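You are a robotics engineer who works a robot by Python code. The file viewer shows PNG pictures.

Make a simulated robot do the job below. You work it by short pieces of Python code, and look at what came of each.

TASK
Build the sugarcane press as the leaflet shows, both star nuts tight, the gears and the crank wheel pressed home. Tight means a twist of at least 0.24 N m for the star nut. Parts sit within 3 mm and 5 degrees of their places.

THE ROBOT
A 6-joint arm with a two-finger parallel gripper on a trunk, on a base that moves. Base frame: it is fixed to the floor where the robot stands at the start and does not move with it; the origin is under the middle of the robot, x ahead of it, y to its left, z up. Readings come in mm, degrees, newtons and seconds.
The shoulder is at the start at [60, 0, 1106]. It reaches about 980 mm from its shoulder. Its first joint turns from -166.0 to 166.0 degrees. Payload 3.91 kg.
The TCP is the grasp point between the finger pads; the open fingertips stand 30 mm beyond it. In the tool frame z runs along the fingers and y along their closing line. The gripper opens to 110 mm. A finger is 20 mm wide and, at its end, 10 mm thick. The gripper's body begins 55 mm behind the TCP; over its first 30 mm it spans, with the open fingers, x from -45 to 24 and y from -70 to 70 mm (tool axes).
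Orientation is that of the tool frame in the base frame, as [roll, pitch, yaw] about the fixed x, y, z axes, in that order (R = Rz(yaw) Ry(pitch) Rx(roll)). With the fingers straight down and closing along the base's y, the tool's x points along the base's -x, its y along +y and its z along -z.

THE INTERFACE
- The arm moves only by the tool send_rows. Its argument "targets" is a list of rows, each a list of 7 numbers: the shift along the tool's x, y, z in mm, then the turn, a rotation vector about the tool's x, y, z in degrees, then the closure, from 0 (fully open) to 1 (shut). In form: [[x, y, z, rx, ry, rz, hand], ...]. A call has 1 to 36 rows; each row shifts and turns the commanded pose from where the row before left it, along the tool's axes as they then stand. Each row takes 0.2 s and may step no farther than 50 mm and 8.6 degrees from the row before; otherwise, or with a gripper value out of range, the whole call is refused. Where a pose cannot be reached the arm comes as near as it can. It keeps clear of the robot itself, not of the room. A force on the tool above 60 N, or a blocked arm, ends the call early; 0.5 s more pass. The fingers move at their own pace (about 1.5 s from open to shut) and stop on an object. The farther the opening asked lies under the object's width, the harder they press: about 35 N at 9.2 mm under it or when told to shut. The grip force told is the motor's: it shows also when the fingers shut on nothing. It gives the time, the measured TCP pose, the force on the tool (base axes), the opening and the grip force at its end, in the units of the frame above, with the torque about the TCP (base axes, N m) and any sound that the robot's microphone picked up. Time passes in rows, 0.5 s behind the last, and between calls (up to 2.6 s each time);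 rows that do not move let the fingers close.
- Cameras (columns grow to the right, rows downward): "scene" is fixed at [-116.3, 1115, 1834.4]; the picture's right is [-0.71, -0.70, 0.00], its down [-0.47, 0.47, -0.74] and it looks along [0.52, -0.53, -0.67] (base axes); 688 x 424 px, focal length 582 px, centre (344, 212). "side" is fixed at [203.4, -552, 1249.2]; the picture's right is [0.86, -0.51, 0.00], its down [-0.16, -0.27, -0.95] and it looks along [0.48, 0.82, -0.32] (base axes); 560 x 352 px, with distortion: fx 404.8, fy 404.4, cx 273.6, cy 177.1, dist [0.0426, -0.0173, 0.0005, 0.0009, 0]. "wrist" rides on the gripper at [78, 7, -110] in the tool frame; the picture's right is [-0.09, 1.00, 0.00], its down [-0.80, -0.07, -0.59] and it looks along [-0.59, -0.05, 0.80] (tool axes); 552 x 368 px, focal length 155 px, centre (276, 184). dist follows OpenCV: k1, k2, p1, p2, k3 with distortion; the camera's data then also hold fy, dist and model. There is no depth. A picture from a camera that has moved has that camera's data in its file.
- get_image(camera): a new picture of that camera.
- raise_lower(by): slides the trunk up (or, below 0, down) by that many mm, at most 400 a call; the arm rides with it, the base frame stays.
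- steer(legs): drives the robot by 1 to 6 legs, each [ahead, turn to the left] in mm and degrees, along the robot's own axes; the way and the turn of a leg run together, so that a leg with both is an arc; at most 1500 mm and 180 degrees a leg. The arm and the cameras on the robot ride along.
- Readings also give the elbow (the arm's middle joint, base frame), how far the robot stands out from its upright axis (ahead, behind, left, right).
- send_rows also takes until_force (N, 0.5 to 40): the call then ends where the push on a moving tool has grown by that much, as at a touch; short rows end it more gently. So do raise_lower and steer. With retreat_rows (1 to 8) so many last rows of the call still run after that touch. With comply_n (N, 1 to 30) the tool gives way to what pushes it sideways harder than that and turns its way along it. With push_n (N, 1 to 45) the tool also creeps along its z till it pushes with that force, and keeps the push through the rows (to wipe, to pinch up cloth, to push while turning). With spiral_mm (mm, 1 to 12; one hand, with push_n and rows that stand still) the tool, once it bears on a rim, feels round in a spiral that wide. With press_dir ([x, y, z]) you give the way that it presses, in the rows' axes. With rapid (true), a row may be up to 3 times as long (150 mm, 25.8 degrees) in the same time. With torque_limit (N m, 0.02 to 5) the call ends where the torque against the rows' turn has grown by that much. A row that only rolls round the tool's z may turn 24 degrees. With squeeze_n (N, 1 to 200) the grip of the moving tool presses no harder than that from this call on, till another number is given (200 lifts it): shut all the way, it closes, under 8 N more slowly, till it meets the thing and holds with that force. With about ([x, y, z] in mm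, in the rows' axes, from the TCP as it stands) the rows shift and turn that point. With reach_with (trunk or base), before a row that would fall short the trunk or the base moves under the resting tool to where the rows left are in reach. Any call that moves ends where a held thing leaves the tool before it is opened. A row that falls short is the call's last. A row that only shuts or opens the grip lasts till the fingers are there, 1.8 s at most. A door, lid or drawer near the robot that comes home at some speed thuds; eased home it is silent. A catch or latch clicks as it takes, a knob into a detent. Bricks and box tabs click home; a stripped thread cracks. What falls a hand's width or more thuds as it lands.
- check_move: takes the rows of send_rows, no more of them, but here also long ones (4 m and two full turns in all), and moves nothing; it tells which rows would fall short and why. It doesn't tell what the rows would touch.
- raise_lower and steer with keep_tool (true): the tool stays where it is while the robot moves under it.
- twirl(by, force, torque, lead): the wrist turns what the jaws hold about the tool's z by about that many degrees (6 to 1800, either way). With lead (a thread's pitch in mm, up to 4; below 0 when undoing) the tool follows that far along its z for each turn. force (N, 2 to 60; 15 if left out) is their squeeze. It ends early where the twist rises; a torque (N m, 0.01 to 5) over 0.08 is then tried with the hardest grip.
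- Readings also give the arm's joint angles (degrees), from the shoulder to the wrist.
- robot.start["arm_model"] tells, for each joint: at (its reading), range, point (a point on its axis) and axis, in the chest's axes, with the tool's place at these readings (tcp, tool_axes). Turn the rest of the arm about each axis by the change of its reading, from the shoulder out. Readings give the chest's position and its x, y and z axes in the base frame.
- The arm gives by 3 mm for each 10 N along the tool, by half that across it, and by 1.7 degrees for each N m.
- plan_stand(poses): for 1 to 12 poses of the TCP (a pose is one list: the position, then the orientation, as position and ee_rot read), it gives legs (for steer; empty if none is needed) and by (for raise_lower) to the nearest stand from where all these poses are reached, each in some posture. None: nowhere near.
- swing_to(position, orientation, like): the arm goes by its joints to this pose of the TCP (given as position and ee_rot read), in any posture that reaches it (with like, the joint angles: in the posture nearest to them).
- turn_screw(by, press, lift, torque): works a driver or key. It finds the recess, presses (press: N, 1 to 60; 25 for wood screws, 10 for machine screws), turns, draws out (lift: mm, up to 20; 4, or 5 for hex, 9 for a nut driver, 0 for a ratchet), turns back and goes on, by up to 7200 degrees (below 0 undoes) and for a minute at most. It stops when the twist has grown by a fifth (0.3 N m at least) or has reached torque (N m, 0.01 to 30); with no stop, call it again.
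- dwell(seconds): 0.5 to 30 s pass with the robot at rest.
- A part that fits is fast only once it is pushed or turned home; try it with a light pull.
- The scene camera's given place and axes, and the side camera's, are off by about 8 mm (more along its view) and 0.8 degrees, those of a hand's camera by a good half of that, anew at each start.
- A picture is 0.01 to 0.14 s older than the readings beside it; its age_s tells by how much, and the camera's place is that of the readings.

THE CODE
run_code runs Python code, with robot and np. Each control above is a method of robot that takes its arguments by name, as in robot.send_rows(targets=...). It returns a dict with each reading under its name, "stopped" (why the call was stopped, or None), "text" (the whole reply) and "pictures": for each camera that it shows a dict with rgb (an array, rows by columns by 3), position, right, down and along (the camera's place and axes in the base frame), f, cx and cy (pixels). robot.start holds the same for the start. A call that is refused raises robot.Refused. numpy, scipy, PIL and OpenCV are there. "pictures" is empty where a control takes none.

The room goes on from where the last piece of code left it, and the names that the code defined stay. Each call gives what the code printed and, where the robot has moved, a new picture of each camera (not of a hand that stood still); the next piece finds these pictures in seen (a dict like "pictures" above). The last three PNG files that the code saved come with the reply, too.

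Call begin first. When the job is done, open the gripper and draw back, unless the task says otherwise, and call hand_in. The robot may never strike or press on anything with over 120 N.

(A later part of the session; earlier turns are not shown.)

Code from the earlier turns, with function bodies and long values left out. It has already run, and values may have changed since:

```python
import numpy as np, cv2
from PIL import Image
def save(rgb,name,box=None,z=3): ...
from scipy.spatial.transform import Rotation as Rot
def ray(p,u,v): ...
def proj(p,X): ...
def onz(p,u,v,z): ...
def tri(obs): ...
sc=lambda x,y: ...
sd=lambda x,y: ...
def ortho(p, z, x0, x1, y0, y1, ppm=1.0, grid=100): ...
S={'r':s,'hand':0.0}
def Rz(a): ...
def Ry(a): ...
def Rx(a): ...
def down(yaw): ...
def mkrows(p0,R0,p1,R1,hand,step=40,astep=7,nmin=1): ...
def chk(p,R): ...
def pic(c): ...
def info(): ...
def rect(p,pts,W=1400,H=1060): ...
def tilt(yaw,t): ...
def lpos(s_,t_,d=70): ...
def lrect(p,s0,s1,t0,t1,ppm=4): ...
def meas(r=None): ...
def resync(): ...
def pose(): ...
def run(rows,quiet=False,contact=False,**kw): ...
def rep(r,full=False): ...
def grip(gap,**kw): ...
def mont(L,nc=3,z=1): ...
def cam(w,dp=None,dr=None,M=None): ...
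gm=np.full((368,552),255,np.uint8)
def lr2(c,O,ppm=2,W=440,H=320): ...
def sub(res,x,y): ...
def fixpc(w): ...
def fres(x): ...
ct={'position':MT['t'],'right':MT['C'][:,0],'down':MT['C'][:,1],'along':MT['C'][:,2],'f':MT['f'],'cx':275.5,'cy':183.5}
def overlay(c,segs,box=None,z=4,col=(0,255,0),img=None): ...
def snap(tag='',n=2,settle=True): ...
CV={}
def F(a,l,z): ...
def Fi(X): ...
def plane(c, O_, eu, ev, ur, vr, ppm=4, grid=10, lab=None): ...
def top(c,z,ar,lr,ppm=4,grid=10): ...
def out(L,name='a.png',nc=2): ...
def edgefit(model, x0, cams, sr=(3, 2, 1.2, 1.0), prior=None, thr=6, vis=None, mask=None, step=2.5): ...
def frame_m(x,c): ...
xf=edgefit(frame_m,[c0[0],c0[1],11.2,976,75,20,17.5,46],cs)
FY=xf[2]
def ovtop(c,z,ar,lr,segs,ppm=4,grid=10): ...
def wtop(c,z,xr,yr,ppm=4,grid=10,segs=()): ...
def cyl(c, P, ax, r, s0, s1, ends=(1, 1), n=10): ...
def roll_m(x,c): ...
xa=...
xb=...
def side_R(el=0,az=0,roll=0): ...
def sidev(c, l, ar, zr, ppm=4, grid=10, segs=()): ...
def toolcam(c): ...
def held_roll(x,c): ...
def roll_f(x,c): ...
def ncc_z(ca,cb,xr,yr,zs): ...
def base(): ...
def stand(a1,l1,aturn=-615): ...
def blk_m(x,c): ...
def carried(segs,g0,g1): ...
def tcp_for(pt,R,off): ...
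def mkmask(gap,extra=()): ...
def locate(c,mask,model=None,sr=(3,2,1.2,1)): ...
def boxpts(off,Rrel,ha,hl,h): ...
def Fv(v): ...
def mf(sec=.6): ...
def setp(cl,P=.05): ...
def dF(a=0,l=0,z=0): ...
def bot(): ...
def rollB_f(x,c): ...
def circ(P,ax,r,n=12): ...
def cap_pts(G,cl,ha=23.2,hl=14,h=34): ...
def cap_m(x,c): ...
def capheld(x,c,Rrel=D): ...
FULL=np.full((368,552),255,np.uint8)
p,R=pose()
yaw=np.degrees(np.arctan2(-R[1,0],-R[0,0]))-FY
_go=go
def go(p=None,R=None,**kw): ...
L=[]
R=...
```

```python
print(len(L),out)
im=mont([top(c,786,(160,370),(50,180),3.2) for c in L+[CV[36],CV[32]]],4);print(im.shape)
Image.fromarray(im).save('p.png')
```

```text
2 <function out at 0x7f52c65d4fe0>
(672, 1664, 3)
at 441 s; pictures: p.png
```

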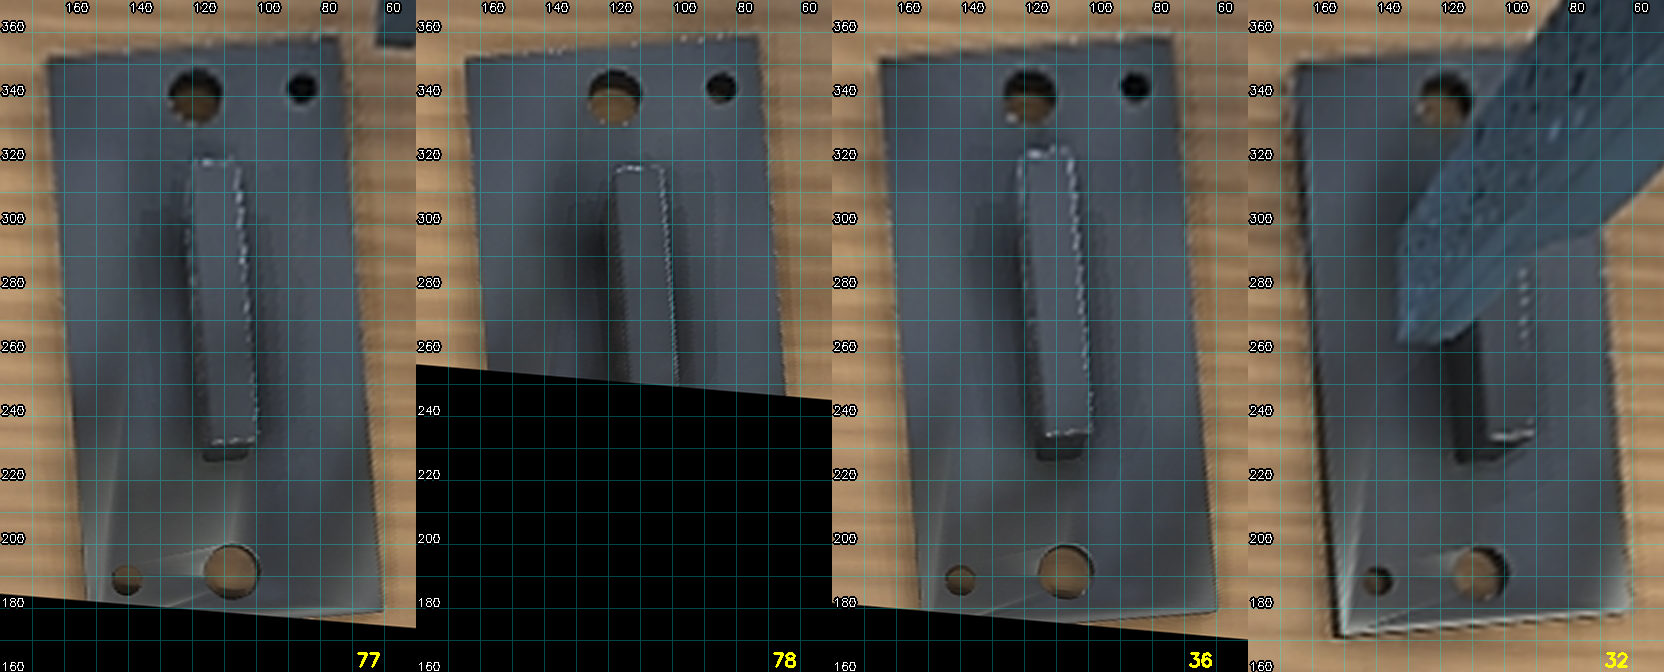

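```python
def plate_pts(G,hu=89.5,hv=46,far=True):
    cir=lambda u,v,r:[G(u+r*np.cos(t),v+r*np.sin(t),0) for t in np.linspace(0,2*np.pi,13)]
    o=[[G(-20,hv,0),G(-hu,hv,0),G(-hu,-hv,0),G(-20,-hv,0)],cir(-74,0,8.5),cir(-74,33,4.75)]
    if far: o+=[[G(-20,hv,0),G(hu,hv,0),G(hu,-hv,0),G(-20,-hv,0)],cir(74,0,8.5),cir(74,-33,4.75)]
    return o
def plate_m(x,c):
    return plate_pts(lambda u,v,z:F(x[0],x[1],x[3])+Rz(FY+x[2])@np.array([u,v,z]),x[4],x[5])
xp=edgefit(plate_m,[265.7,113.2,4.4,786,89.5,46],[CV[77],CV[78],CV[36]],prior=[2,2,2,1,1,1],sr=(1.5,1,1),mask=mkmask(70)&gm)
Rg=tilt(FY+xp[2],8);tip=F(xp[0],xp[1],xp[3]+3.7)+Rz(FY+xp[2])@[1,0,0];g=tip-30*Rg[:,2]
go(g+[0,0,30],Rg,hand=1-36/110,step=20,quiet=True)
go(g,Rg,step=4,until_force=4)
grip(0)
c1=snap('P gripped')
go(d=dF(-3,0,25),step=5);print(mf(),S['r']['wrist_torque'])
c2=snap('P held')
Rrel=Rg.T@Rz(FY+xp[2]);top0=c1['R'].T@(F(xp[0],xp[1],xp[3])-c1['tcp']);print(top0)
def plheld(x,c):
    Rr=Rrel@Rz(x[3])@Ry(x[4])@Rx(x[5])
    return plate_pts(lambda u,v,z:np.array(x[:3])+Rr@np.array([u,v,z]),xp[4],xp[5])
xh=edgefit(plheld,[*top0,0,0,0],[toolcam(c2)],prior=[1,1,.5,1,1,.5],sr=(2,1.5,1),step=1.5,mask=mkmask(14))
out([overlay(c1,plate_m(xp,c1),(170,20,380,220),4),overlay(toolcam(c2),plheld(xh,ct),(170,20,380,220),4)],'q.png')
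```

```text
n 591 med px 0.20357988522108658 x [264.73, 113.1, 4.29, 787.99, 89.47, 45.75]
t 444.2 pos [925.3, 603.1, 821.5] rot [-179.6, 7.8, -165.0] F [0.2, 0.5, 0.1] T [0.0, 0.03, 0.0] gap 35.9 gf 0.0 | stop: None
t 445.3 pos [924.5, 603.4, 821.7] rot [180.0, 8.2, -164.9] F [-0.6, 1.7, -0.7] T [0.01, -0.01, 0.09] gap 13.9 gf 35.2 | stop: None
   > mean force: [0.01, 0.7, 0.1]
t 447.4 pos [921.1, 602.0, 846.7] rot [-180.0, 8.2, -165.1] F [0.0, -0.1, -9.1] T [-0.06, 0.0, -0.03] gap 13.9 gf 35.2 | stop: None
[ 0.1322674  -0.10679576 -9.61      ] [-0.05, 0.03, 0.0]
[ 1.73391408 -0.06550461 33.46938362]
n 268 med px 0.19050273294626174 x [1.99, -0.65, 34.19, -0.06, 0.72, 1.66]
at 448 s; pictures: scene, wrist, side, q.png
```

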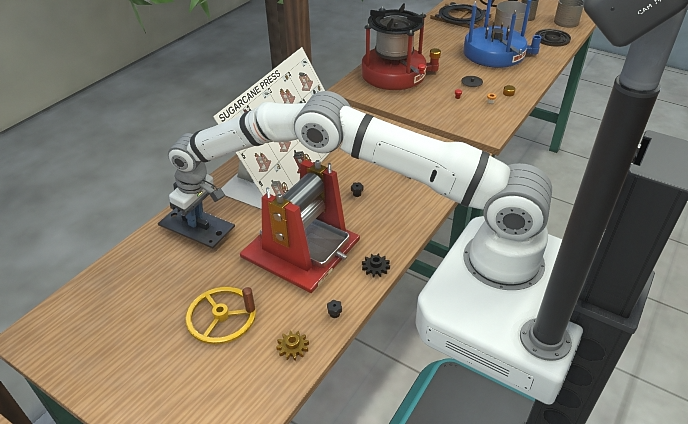

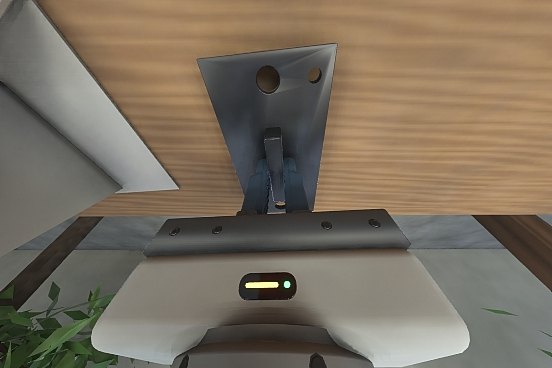

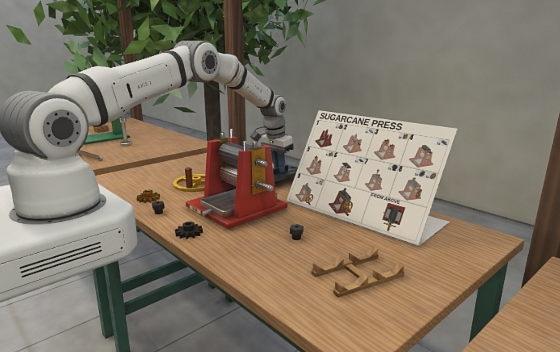

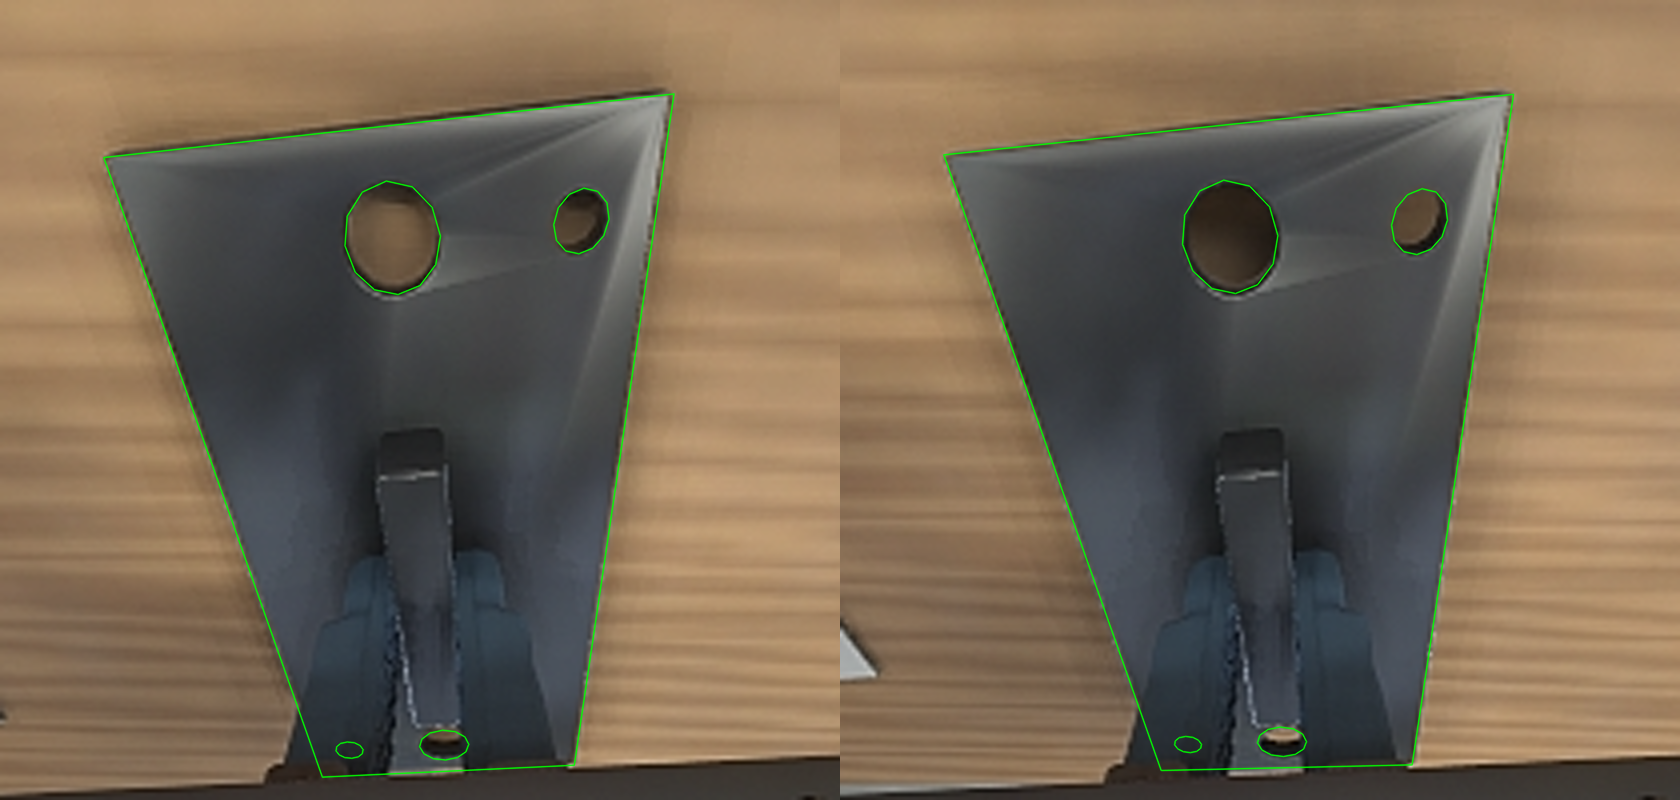

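```python
def frame2(x,c):
    cx,cy,yw,zt,Lc,t,hs,ho=x;G=lambda a,l,z:np.array([cx,cy,0])+Rz(yw)@np.array([a,l,z])
    return [[G(sa*a,sl*Lc+l,zt) for a,l in[(hs+6,t/2),(ho,t/2),(ho,-t/2),(hs+6,-t/2)]] for sl in(1,-1) for sa in(1,-1)]
cs=[CV[i] for i in (10,11,12,13,14,15,16,30,31,72,73,74,75,76)]
xf2=edgefit(frame2,xf,cs,prior=[2,2,1,2,1,1,.01,1],sr=(1.5,1))
print(Fi([xf2[0],xf2[1],0]),xf2[2]-FY)
cl5=[locate(CV[i],gm,lambda c:frame2(xf2,c),sr=(1.5,1)) for i in(10,13,15,16,72,73,74)]
def stud_m(x,c,r=3.9):
    P=F(x[0],x[1],0)
    return [circ(F(x[0],x[1],x[2]),[0,0,1],x[3])]
for nm,x0,ii in [('stud-',[-33,-74,1004.5,3.3],(0,2,4,6)),('stud+',[33,74,1004.5,3.3],(1,3,5)),('pin-',[0,-74,999,5.5],(4,6,5)),('pin+',[0,74,999,5.5],(4,5,6))]:
    print(nm);edgefit(stud_m,x0,[cl5[i] for i in ii],prior=[1,1,2,1],sr=(1.5,1),step=1)
out([top(c,1004.5,(-45,10),(-90,-58),9,5) for c in (cl5[0],cl5[4],cl5[6])]+[top(c,1004.5,(-10,45),(58,90),9,5) for c in (cl5[1],cl5[3],cl5[5])],'p.png',6)
```

```text
n 853 med px 0.3146679682356843 x [688.34, 443.23, 10.92, 979.6, 73.88, 19.75, 18.85, 45.67]
[-0.15714467 -0.14196461  0.        ] 0.07251006331501841
n 146 med px 0.2093852790789244 x [0.45, -1.31, 0.05]
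n 69 med px 0.10778643149053356 x [-0.09, 0.23, -0.15]
n 146 med px 0.20958210948479414 x [0.08, -0.01, 0.78]
n 77 med px 0.11674068371131023 x [0.76, 0.61, 1.5]
n 131 med px 0.1524196470894295 x [0.38, -0.73, -0.85]
n 87 med px 0.17551094705227066 x [0.26, -0.63, -1.65]
n 139 med px 0.1842457968107035 x [-0.51, -0.13, -0.44]
stud-
n 48 med px 0.13659517286489734 x [-33.32, -73.91, 1004.41, 3.13]
stud+
n 35 med px 0.12960763939498407 x [33.08, 73.96, 1002.98, 3.15]
pin-
n 64 med px 0.1301901801115584 x [-0.1, -73.42, 998.77, 5.2]
pin+
n 68 med px 0.1960509830904352 x [-0.23, 73.9, 998.59, 5.17]
at 448 s; pictures: p.png
```

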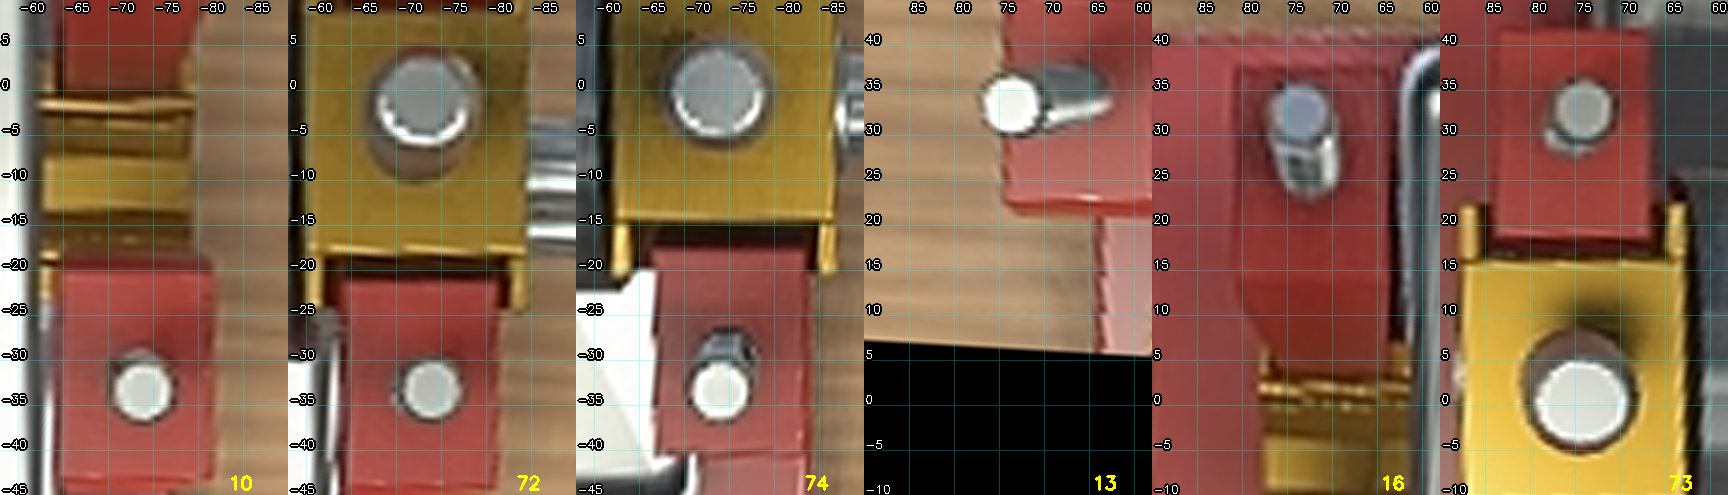

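```python
top0=np.array([1.75,-.25,33.5]);off=top0+Rrel@[0,0,-8]
Rp=Rz(FY+0.05+90)@Rrel.T
go(F(230,140,950),Rg,step=20,quiet=True)
go(F(150,140,1090),Rg,step=20,quiet=True)
go(tcp_for(F(0,0,1040),Rp,off),Rp,step=15,astep=4,quiet=True)
go(tcp_for(F(0,0,1009),Rp,off),Rp,step=4)
c=snap('P over');print('bottom by reading',Fi(c['tcp']+c['R']@off))
xh=edgefit(plheld,[*top0,0,0,0],[toolcam(c)],prior=[1,1,.5,1,1,.5],sr=(2,1.5,1),step=1.5,mask=mkmask(14))
segs=[circ(F(-33.2,-74,1004.2),[0,0,1],3.15),circ(F(0,-73.5,998.7),[0,0,1],5.2)]+roll_m([*F(.5,0,882.7),FY,*xa[4:]],c)[4:]+roll_m([*F(.5,-.4,944.7),FY,*xb[4:]],c)[4:]
Image.fromarray(overlay(c,segs,(210,0,350,110),10)).save('q.png')
```

```text
t 459.9 pos [688.9, 438.6, 1051.4] rot [-180.0, 8.2, -79.3] F [0.0, -0.4, -8.6] T [-0.03, 0.01, -0.01] gap 13.9 gf 35.4 | stop: None
bottom by reading [-8.67597986e-01 -1.56848788e+00  1.00926805e+03]
n 275 med px 0.11661963308044677 x [2.33, -0.08, 34.34, 0.02, 0.39, -0.04]
at 460 s; pictures: scene, wrist, side, q.png
```

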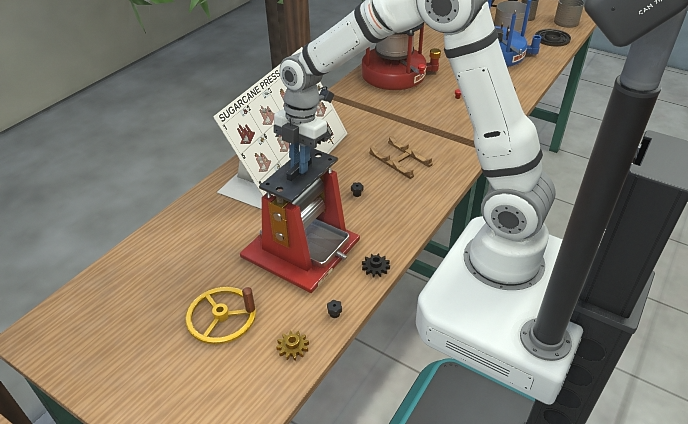

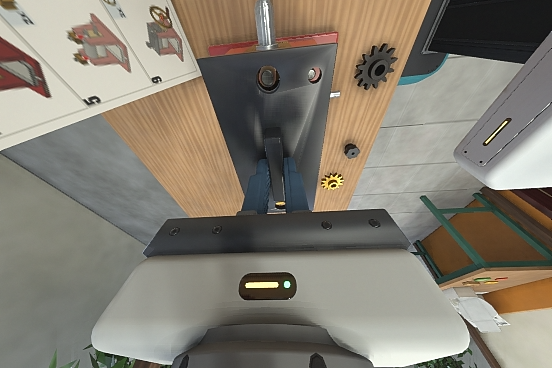

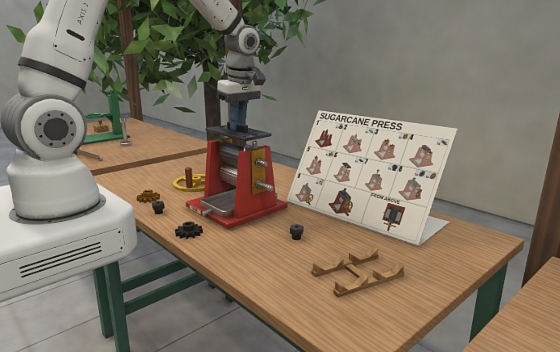

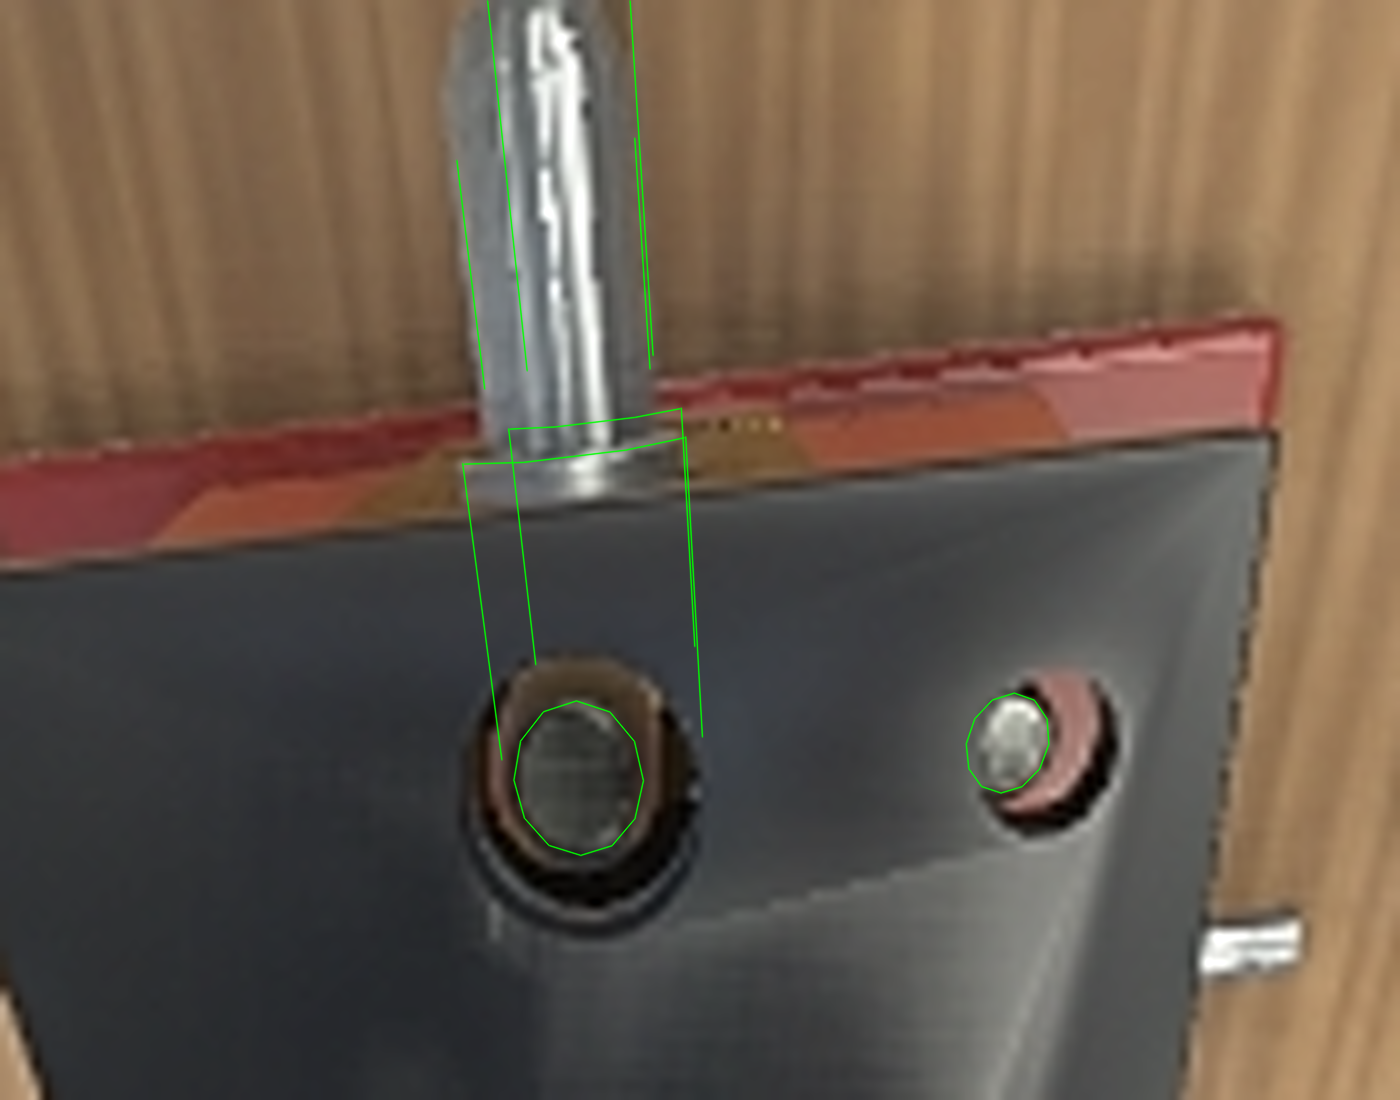

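```python
setp(c)
go(tcp_for(F(-.1,.3,1007),Rp,off),Rp,step=2,quiet=True)
c=snap('P over');print('bottom by reading',Fi(c['tcp']+c['R']@off))
im1=overlay(c,segs[:2],(240,50,340,110),10)
r=go(d=dF(0,0,-12),step=1,until_force=5);print(mf(),bot(),S['r']['wrist_torque'])
c=snap('P on')
out([im1,overlay(c,segs[:2],(240,50,340,110),10)],'q.png',1)
```

```text
bottom by reading [ 1.56189326e-01 -7.59512427e-01  1.00697609e+03]
t 464.3 pos [689.6, 441.1, 1036.3] rot [-179.8, 7.7, -78.8] F [1.2, -0.9, -9.2] T [-0.07, 0.04, -0.04] gap 13.9 gf 35.3 | stop: None
[-0.12042569 -0.62856794 -9.35      ] [3.00e-01 1.00e-01 9.95e+02] [-0.04, 0.01, -0.01]
at 465 s; pictures: scene, wrist, side, q.png
```

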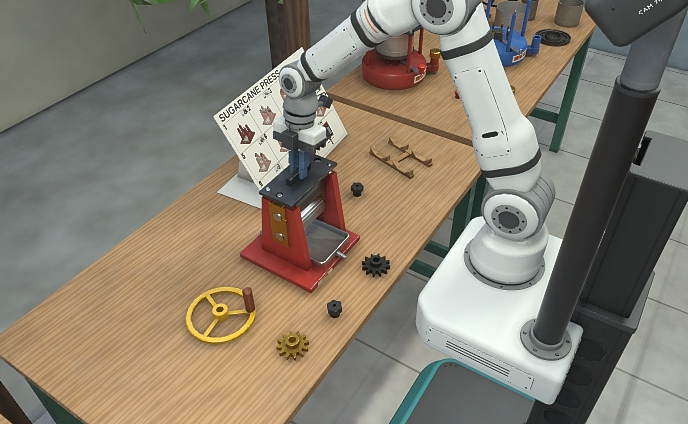

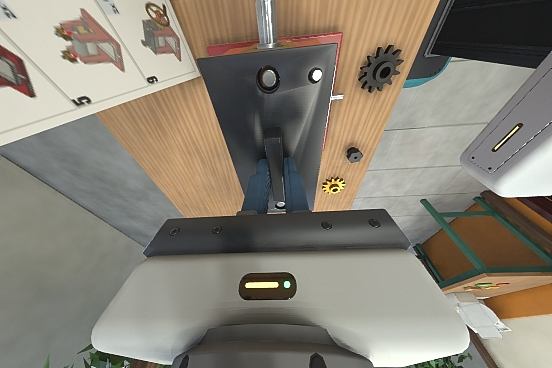

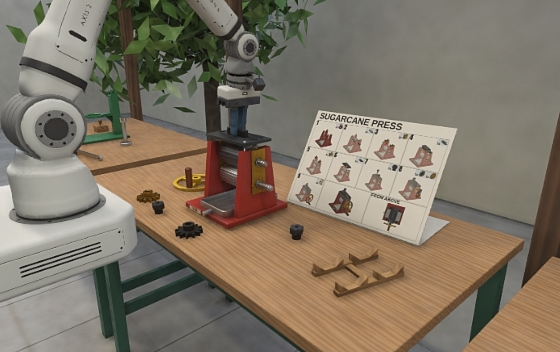

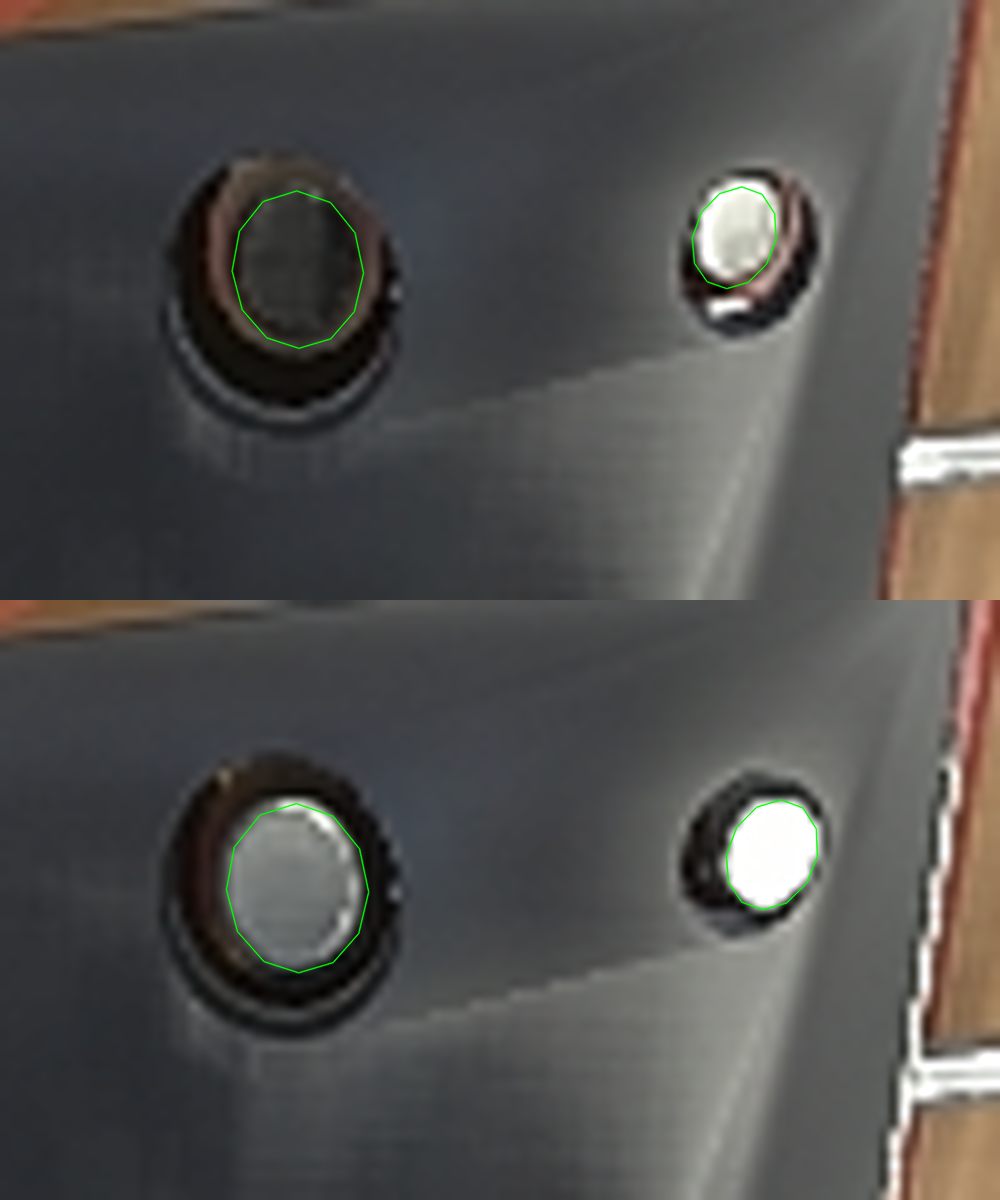

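```python
r=go(d=dF(-.3,0,-22),step=1,until_force=8);print(mf(),bot(),S['r']['wrist_torque'])
if abs(bot()[2]-980)<2.5:
    go(d=[0,0,-1.5],contact=True,quiet=True);print(mf(),S['r']['wrist_torque'])
    grip(34)
    go(d=[0,0,30],step=8,until_force=6)
    go(F(0,0,1065),down(FY+90),quiet=True);c1=snap('P set')
    go(F(60,0,1065),down(FY),hand=0,quiet=True);c2=snap('P set')
    def plate_f(x,c): return plate_pts(lambda u,v,z:F(x[0],x[1],x[3])+Rz(FY+90+x[2])@np.array([u,v,z]),xp[4],xp[5])
    xq=edgefit(plate_f,[0,0,0,987.6],[c1,c2],prior=[2,2,2,2],sr=(2,1,1))
    out([ovtop(c,987.6,(-60,60),(-105,105),plate_f(xq,c),5,0) for c in(c1,c2)],'q.png',1)
```

```text
t 470.2 pos [689.9, 439.6, 1022.7] rot [-180.0, 8.0, -78.8] F [0.3, -2.3, -8.6] T [-0.06, 0.02, -0.17] gap 13.9 gf 35.3 | stop: stopped in row 21: the force on the tool changed by as much as was asked; the commanded pose now lies on the row's line, as far along as the tool got
[-0.5987812  -0.89328667 -8.11      ] [ 9.000e-01 -1.100e+00  9.813e+02] [0.02, -0.01, 0.0]
[ 0.90971792 -1.41647919 -5.83      ] [-0.43, -0.03, -0.09]
t 473.4 pos [688.4, 441.7, 1021.3] rot [-180.0, 8.0, -78.8] F [-0.4, 1.4, 0.2] T [0.0, -0.02, -0.02] gap 33.9 gf 0.1 | stop: None
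   > mean force: [-0.15, -0.47, -1.49]
t 475.0 pos [688.1, 440.8, 1051.6] rot [-179.7, 7.8, -78.8] F [0.4, -0.3, 0.3] T [-0.01, -0.03, -0.04] gap 33.9 gf 0.0 | stop: None
n 434 med px 0.19841355687794343 x [0.44, 0.15, 0.11, 987.68]
at 480 s; pictures: scene, wrist, side, q.png
```

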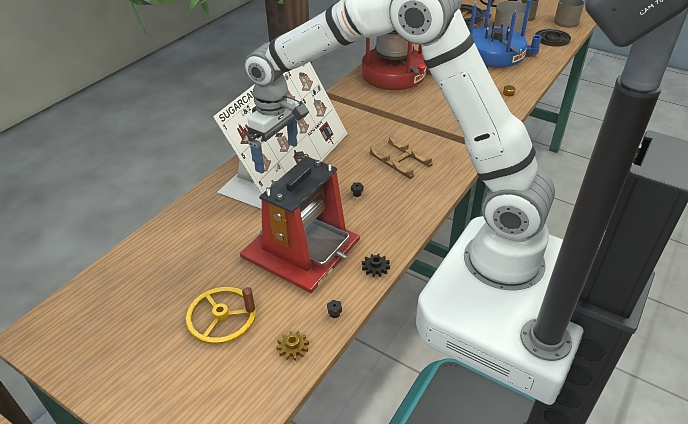

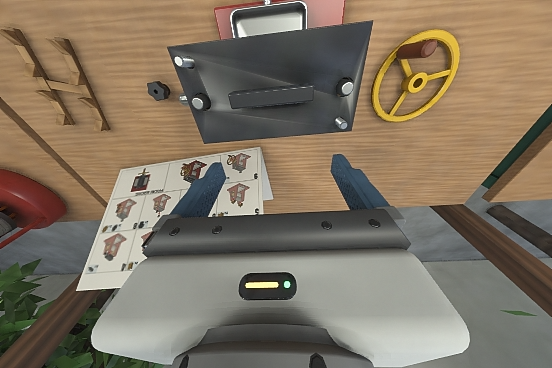

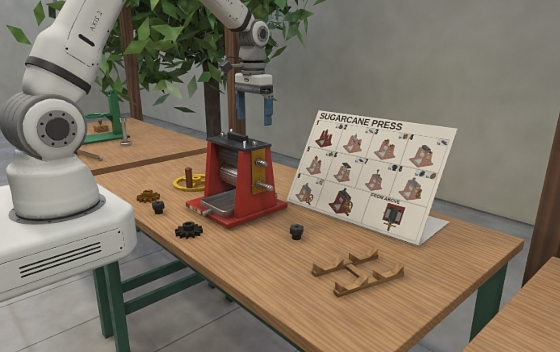

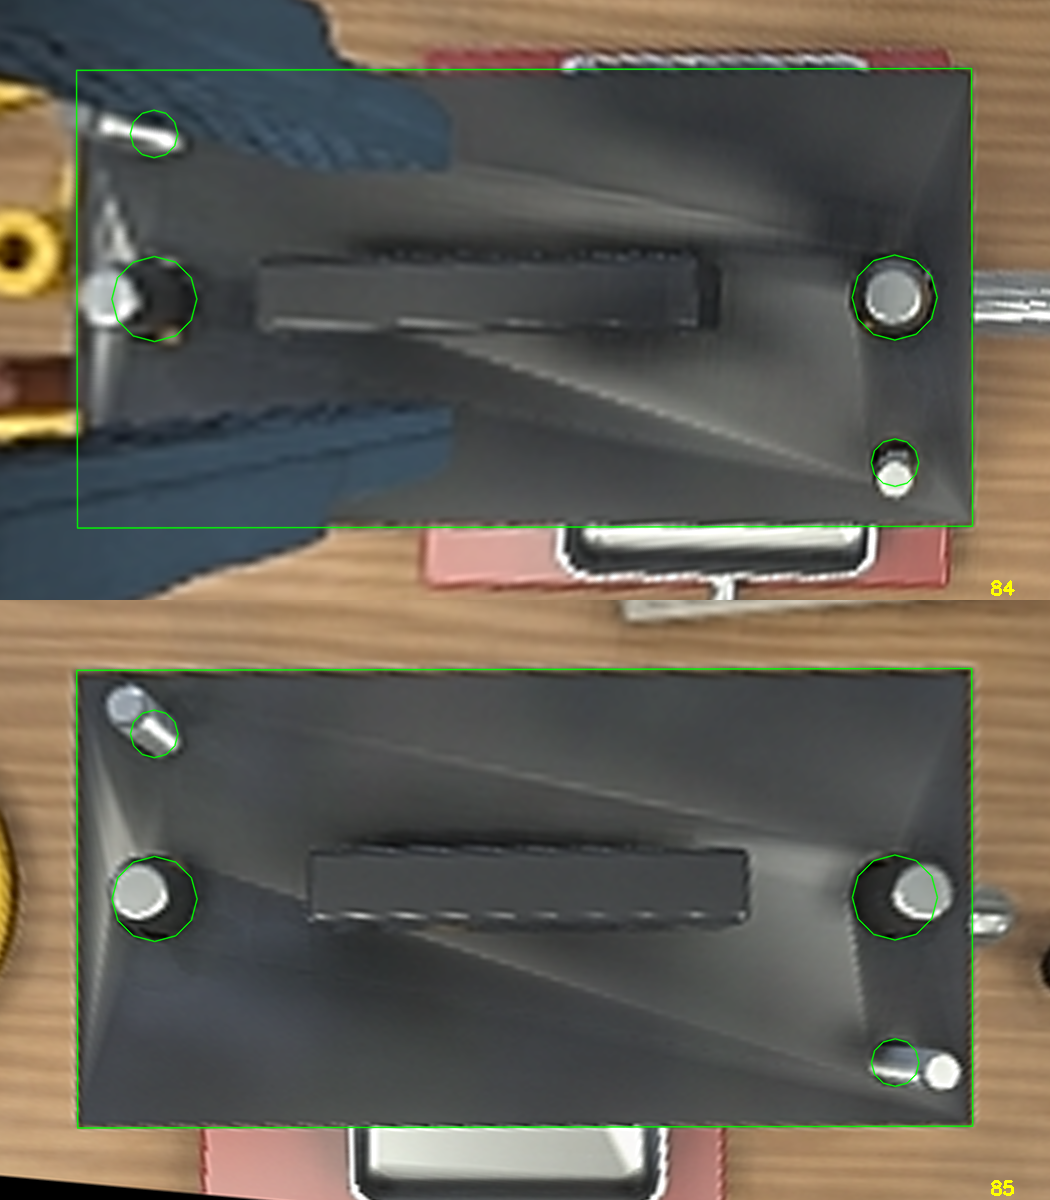

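```python
go(F(0,-237,1065),down(FY),quiet=True)
L=[]
for a,l,z,R in [(20,-240,885,down(FY)),(0,-230,885,down(FY+90)),(-15,-250,875,tilt(FY+90,0))]:
    r=go(F(a,l,z),R,hand=1-70/110,quiet=True)
    if r['stopped']: break
    L.append(snap('N1'))
print([c['i'] for c in L])
out([top(c,812,(-35,25),(-270,-210),8,5) for c in L],'p.png',3)
c=L[2];Image.fromarray(overlay(CV[24],[],(170,110,220,160),12)).save('q.png')
```

```text
[86, 87, 88]
at 489 s; pictures: scene, wrist, side, p.png, q.png
```

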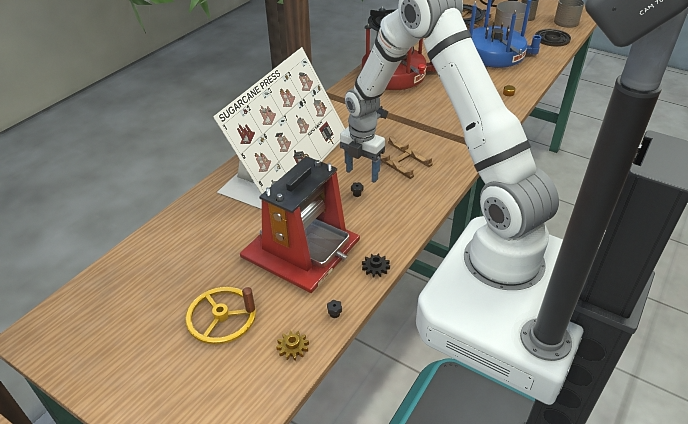

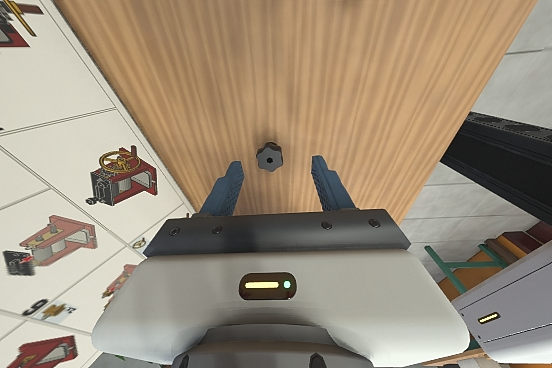

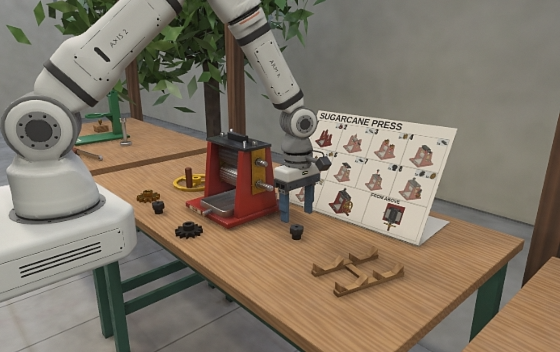

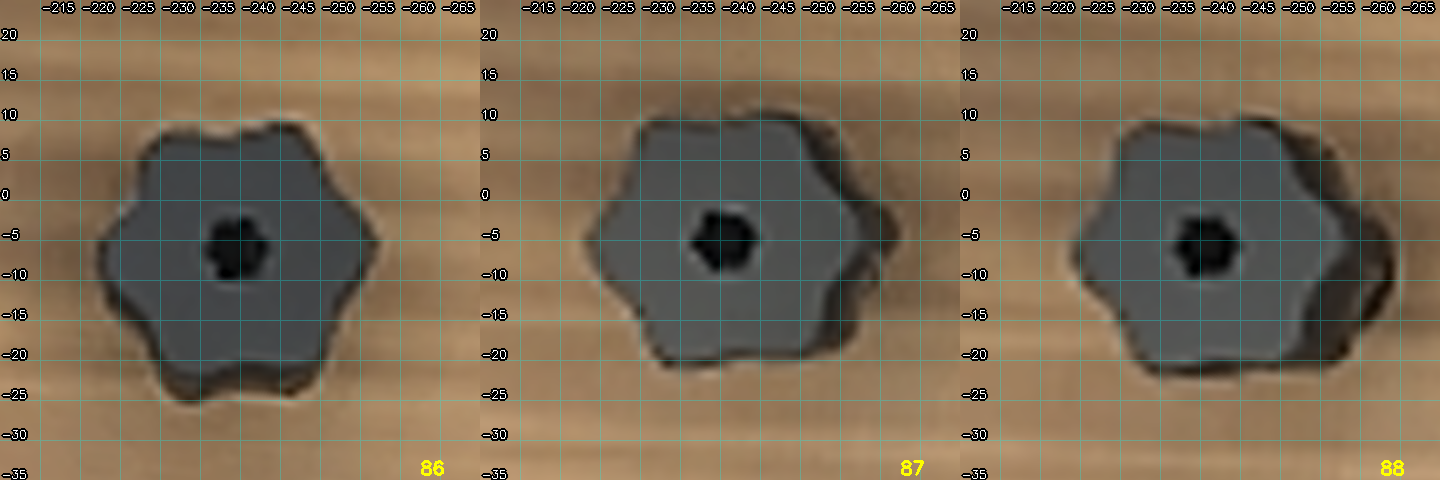

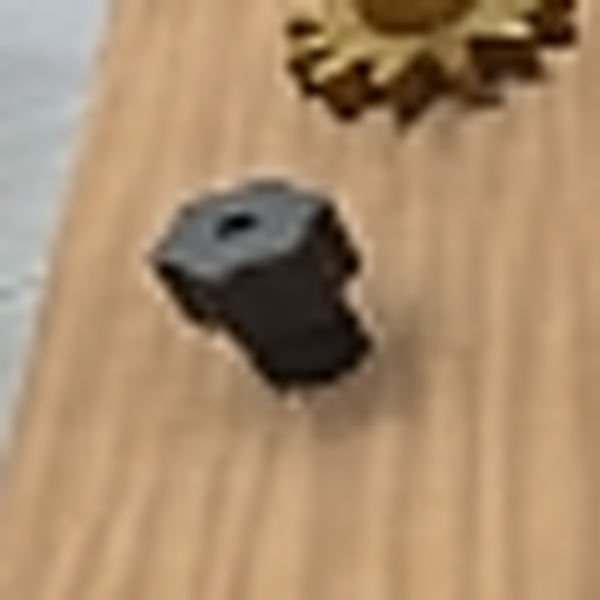

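```python
Rg=down(FY+92.3);g=F(-5.7,-240.3,827)
go(g+[0,0,22],Rg,hand=1-50/110,quiet=True)
c=snap('preN1')
def hole_m(x,c): return [circ(F(x[0],x[1],812),[0,0,1],x[2])]
xn=edgefit(hole_m,[-5.7,-240.3,4],[c],prior=[2,2,.5],sr=(2,1),step=.7,mask=FULL)
setp(c);g=F(xn[0],xn[1],827)
go(g,Rg,step=4,until_force=4)
grip(0)
go(d=[0,0,25],step=8);print(mf())
c2=snap('N1 held')
xh=edgefit(lambda x,c:[circ([x[0],x[1],15],[0,0,1],x[2])],[0,0,4],[toolcam(c2)],prior=[2,2,.5],sr=(2,1),step=.7,mask=FULL)
out([overlay(c,hole_m(xn,c),(235,120,315,210),9),overlay(toolcam(c2),[circ([0,0,15],[0,0,1],4),circ([0,0,15],[0,0,1],17.5,24)],(235,120,315,210),9)],'p.png')
```

```text
n 24 med px 0.09102884566457735 x [-5.55, -241.11, 3.87]
t 491.6 pos [727.1, 204.2, 828.6] rot [-179.9, -0.1, -77.0] F [-0.4, 0.4, -0.8] T [0.02, -0.03, 0.01] gap 50.0 gf 0.1 | stop: None
t 492.6 pos [727.2, 204.2, 828.4] rot [180.0, -0.1, -77.0] F [0.3, 0.2, 1.1] T [0.0, 0.04, 0.0] gap 34.8 gf 35.3 | stop: None
   > mean force: [-0.32, 0.22, 0.3]
t 493.8 pos [728.8, 204.4, 853.1] rot [180.0, -0.1, -77.0] F [-0.1, -0.4, 0.1] T [0.03, -0.01, 0.01] gap 34.8 gf 35.1 | stop: None
[-0.15824265 -0.56023144 -0.4       ]
n 24 med px 0.1263111576860696 x [-0.88, 0.04, 3.89]
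at 495 s; pictures: scene, wrist, side, p.png
```

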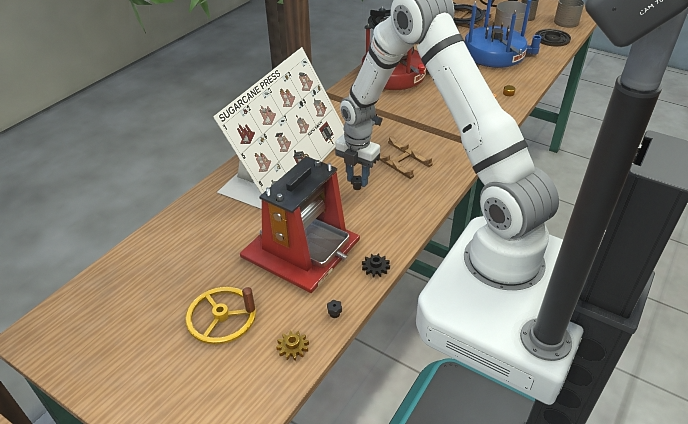

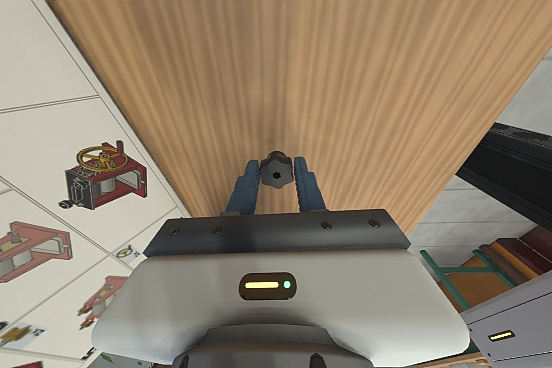

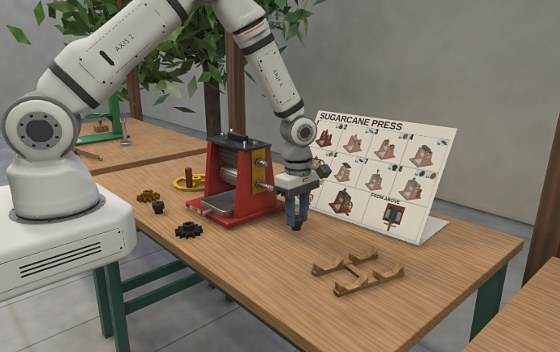

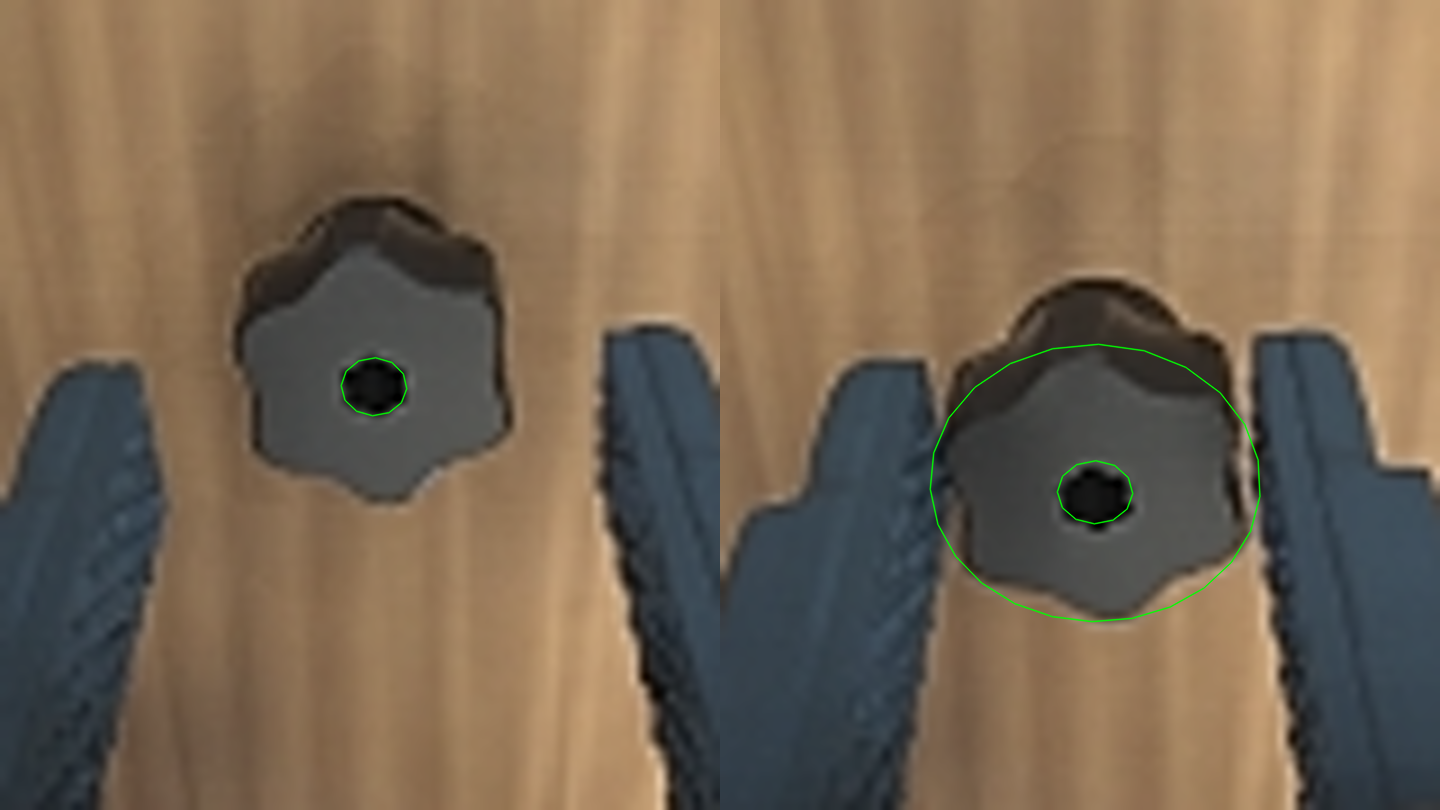

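```python
off=np.array([-.1,0,48.4]);Rp=down(FY+90);ST1=F(-33.2,-74,1004.2);ST2=F(33.1,74,1004.2)
go(F(-10,-240,1090),Rp,quiet=True)
go(tcp_for(ST1+[0,0,30],Rp,off),Rp,step=25,quiet=True)
go(tcp_for(ST1+[0,0,6],Rp,off),Rp,step=4,quiet=True)
nutbox=np.array([(x,y,z) for x in(-18,18) for y in(-18,18) for z in(16,49)])
mk=mkmask(35,[nutbox])
def topm(c): 
    return plate_f([0.3,0.1,0.11,987.7],c)
c=snap('N1 over');cl=locate(c,mk,topm)
print('bottom at',Fi(cl['tcp']+cl['R']@off),'by reading',Fi(c['tcp']+c['R']@off))
Image.fromarray(overlay(cl,topm(cl)+cyl(cl,ST1,[0,0,1],4,-16,0,(0,0)),(160,80,360,220),7)).save('q.png')
```

```text
n 135 med px 0.10456470584554962 x [-3.3, -5.54, 8.09]
bottom at [ -29.58363069  -69.39621245 1001.62494058] by reading [ -33.86993755  -74.21719525 1009.70997608]
at 501 s; pictures: scene, wrist, side, q.png
```

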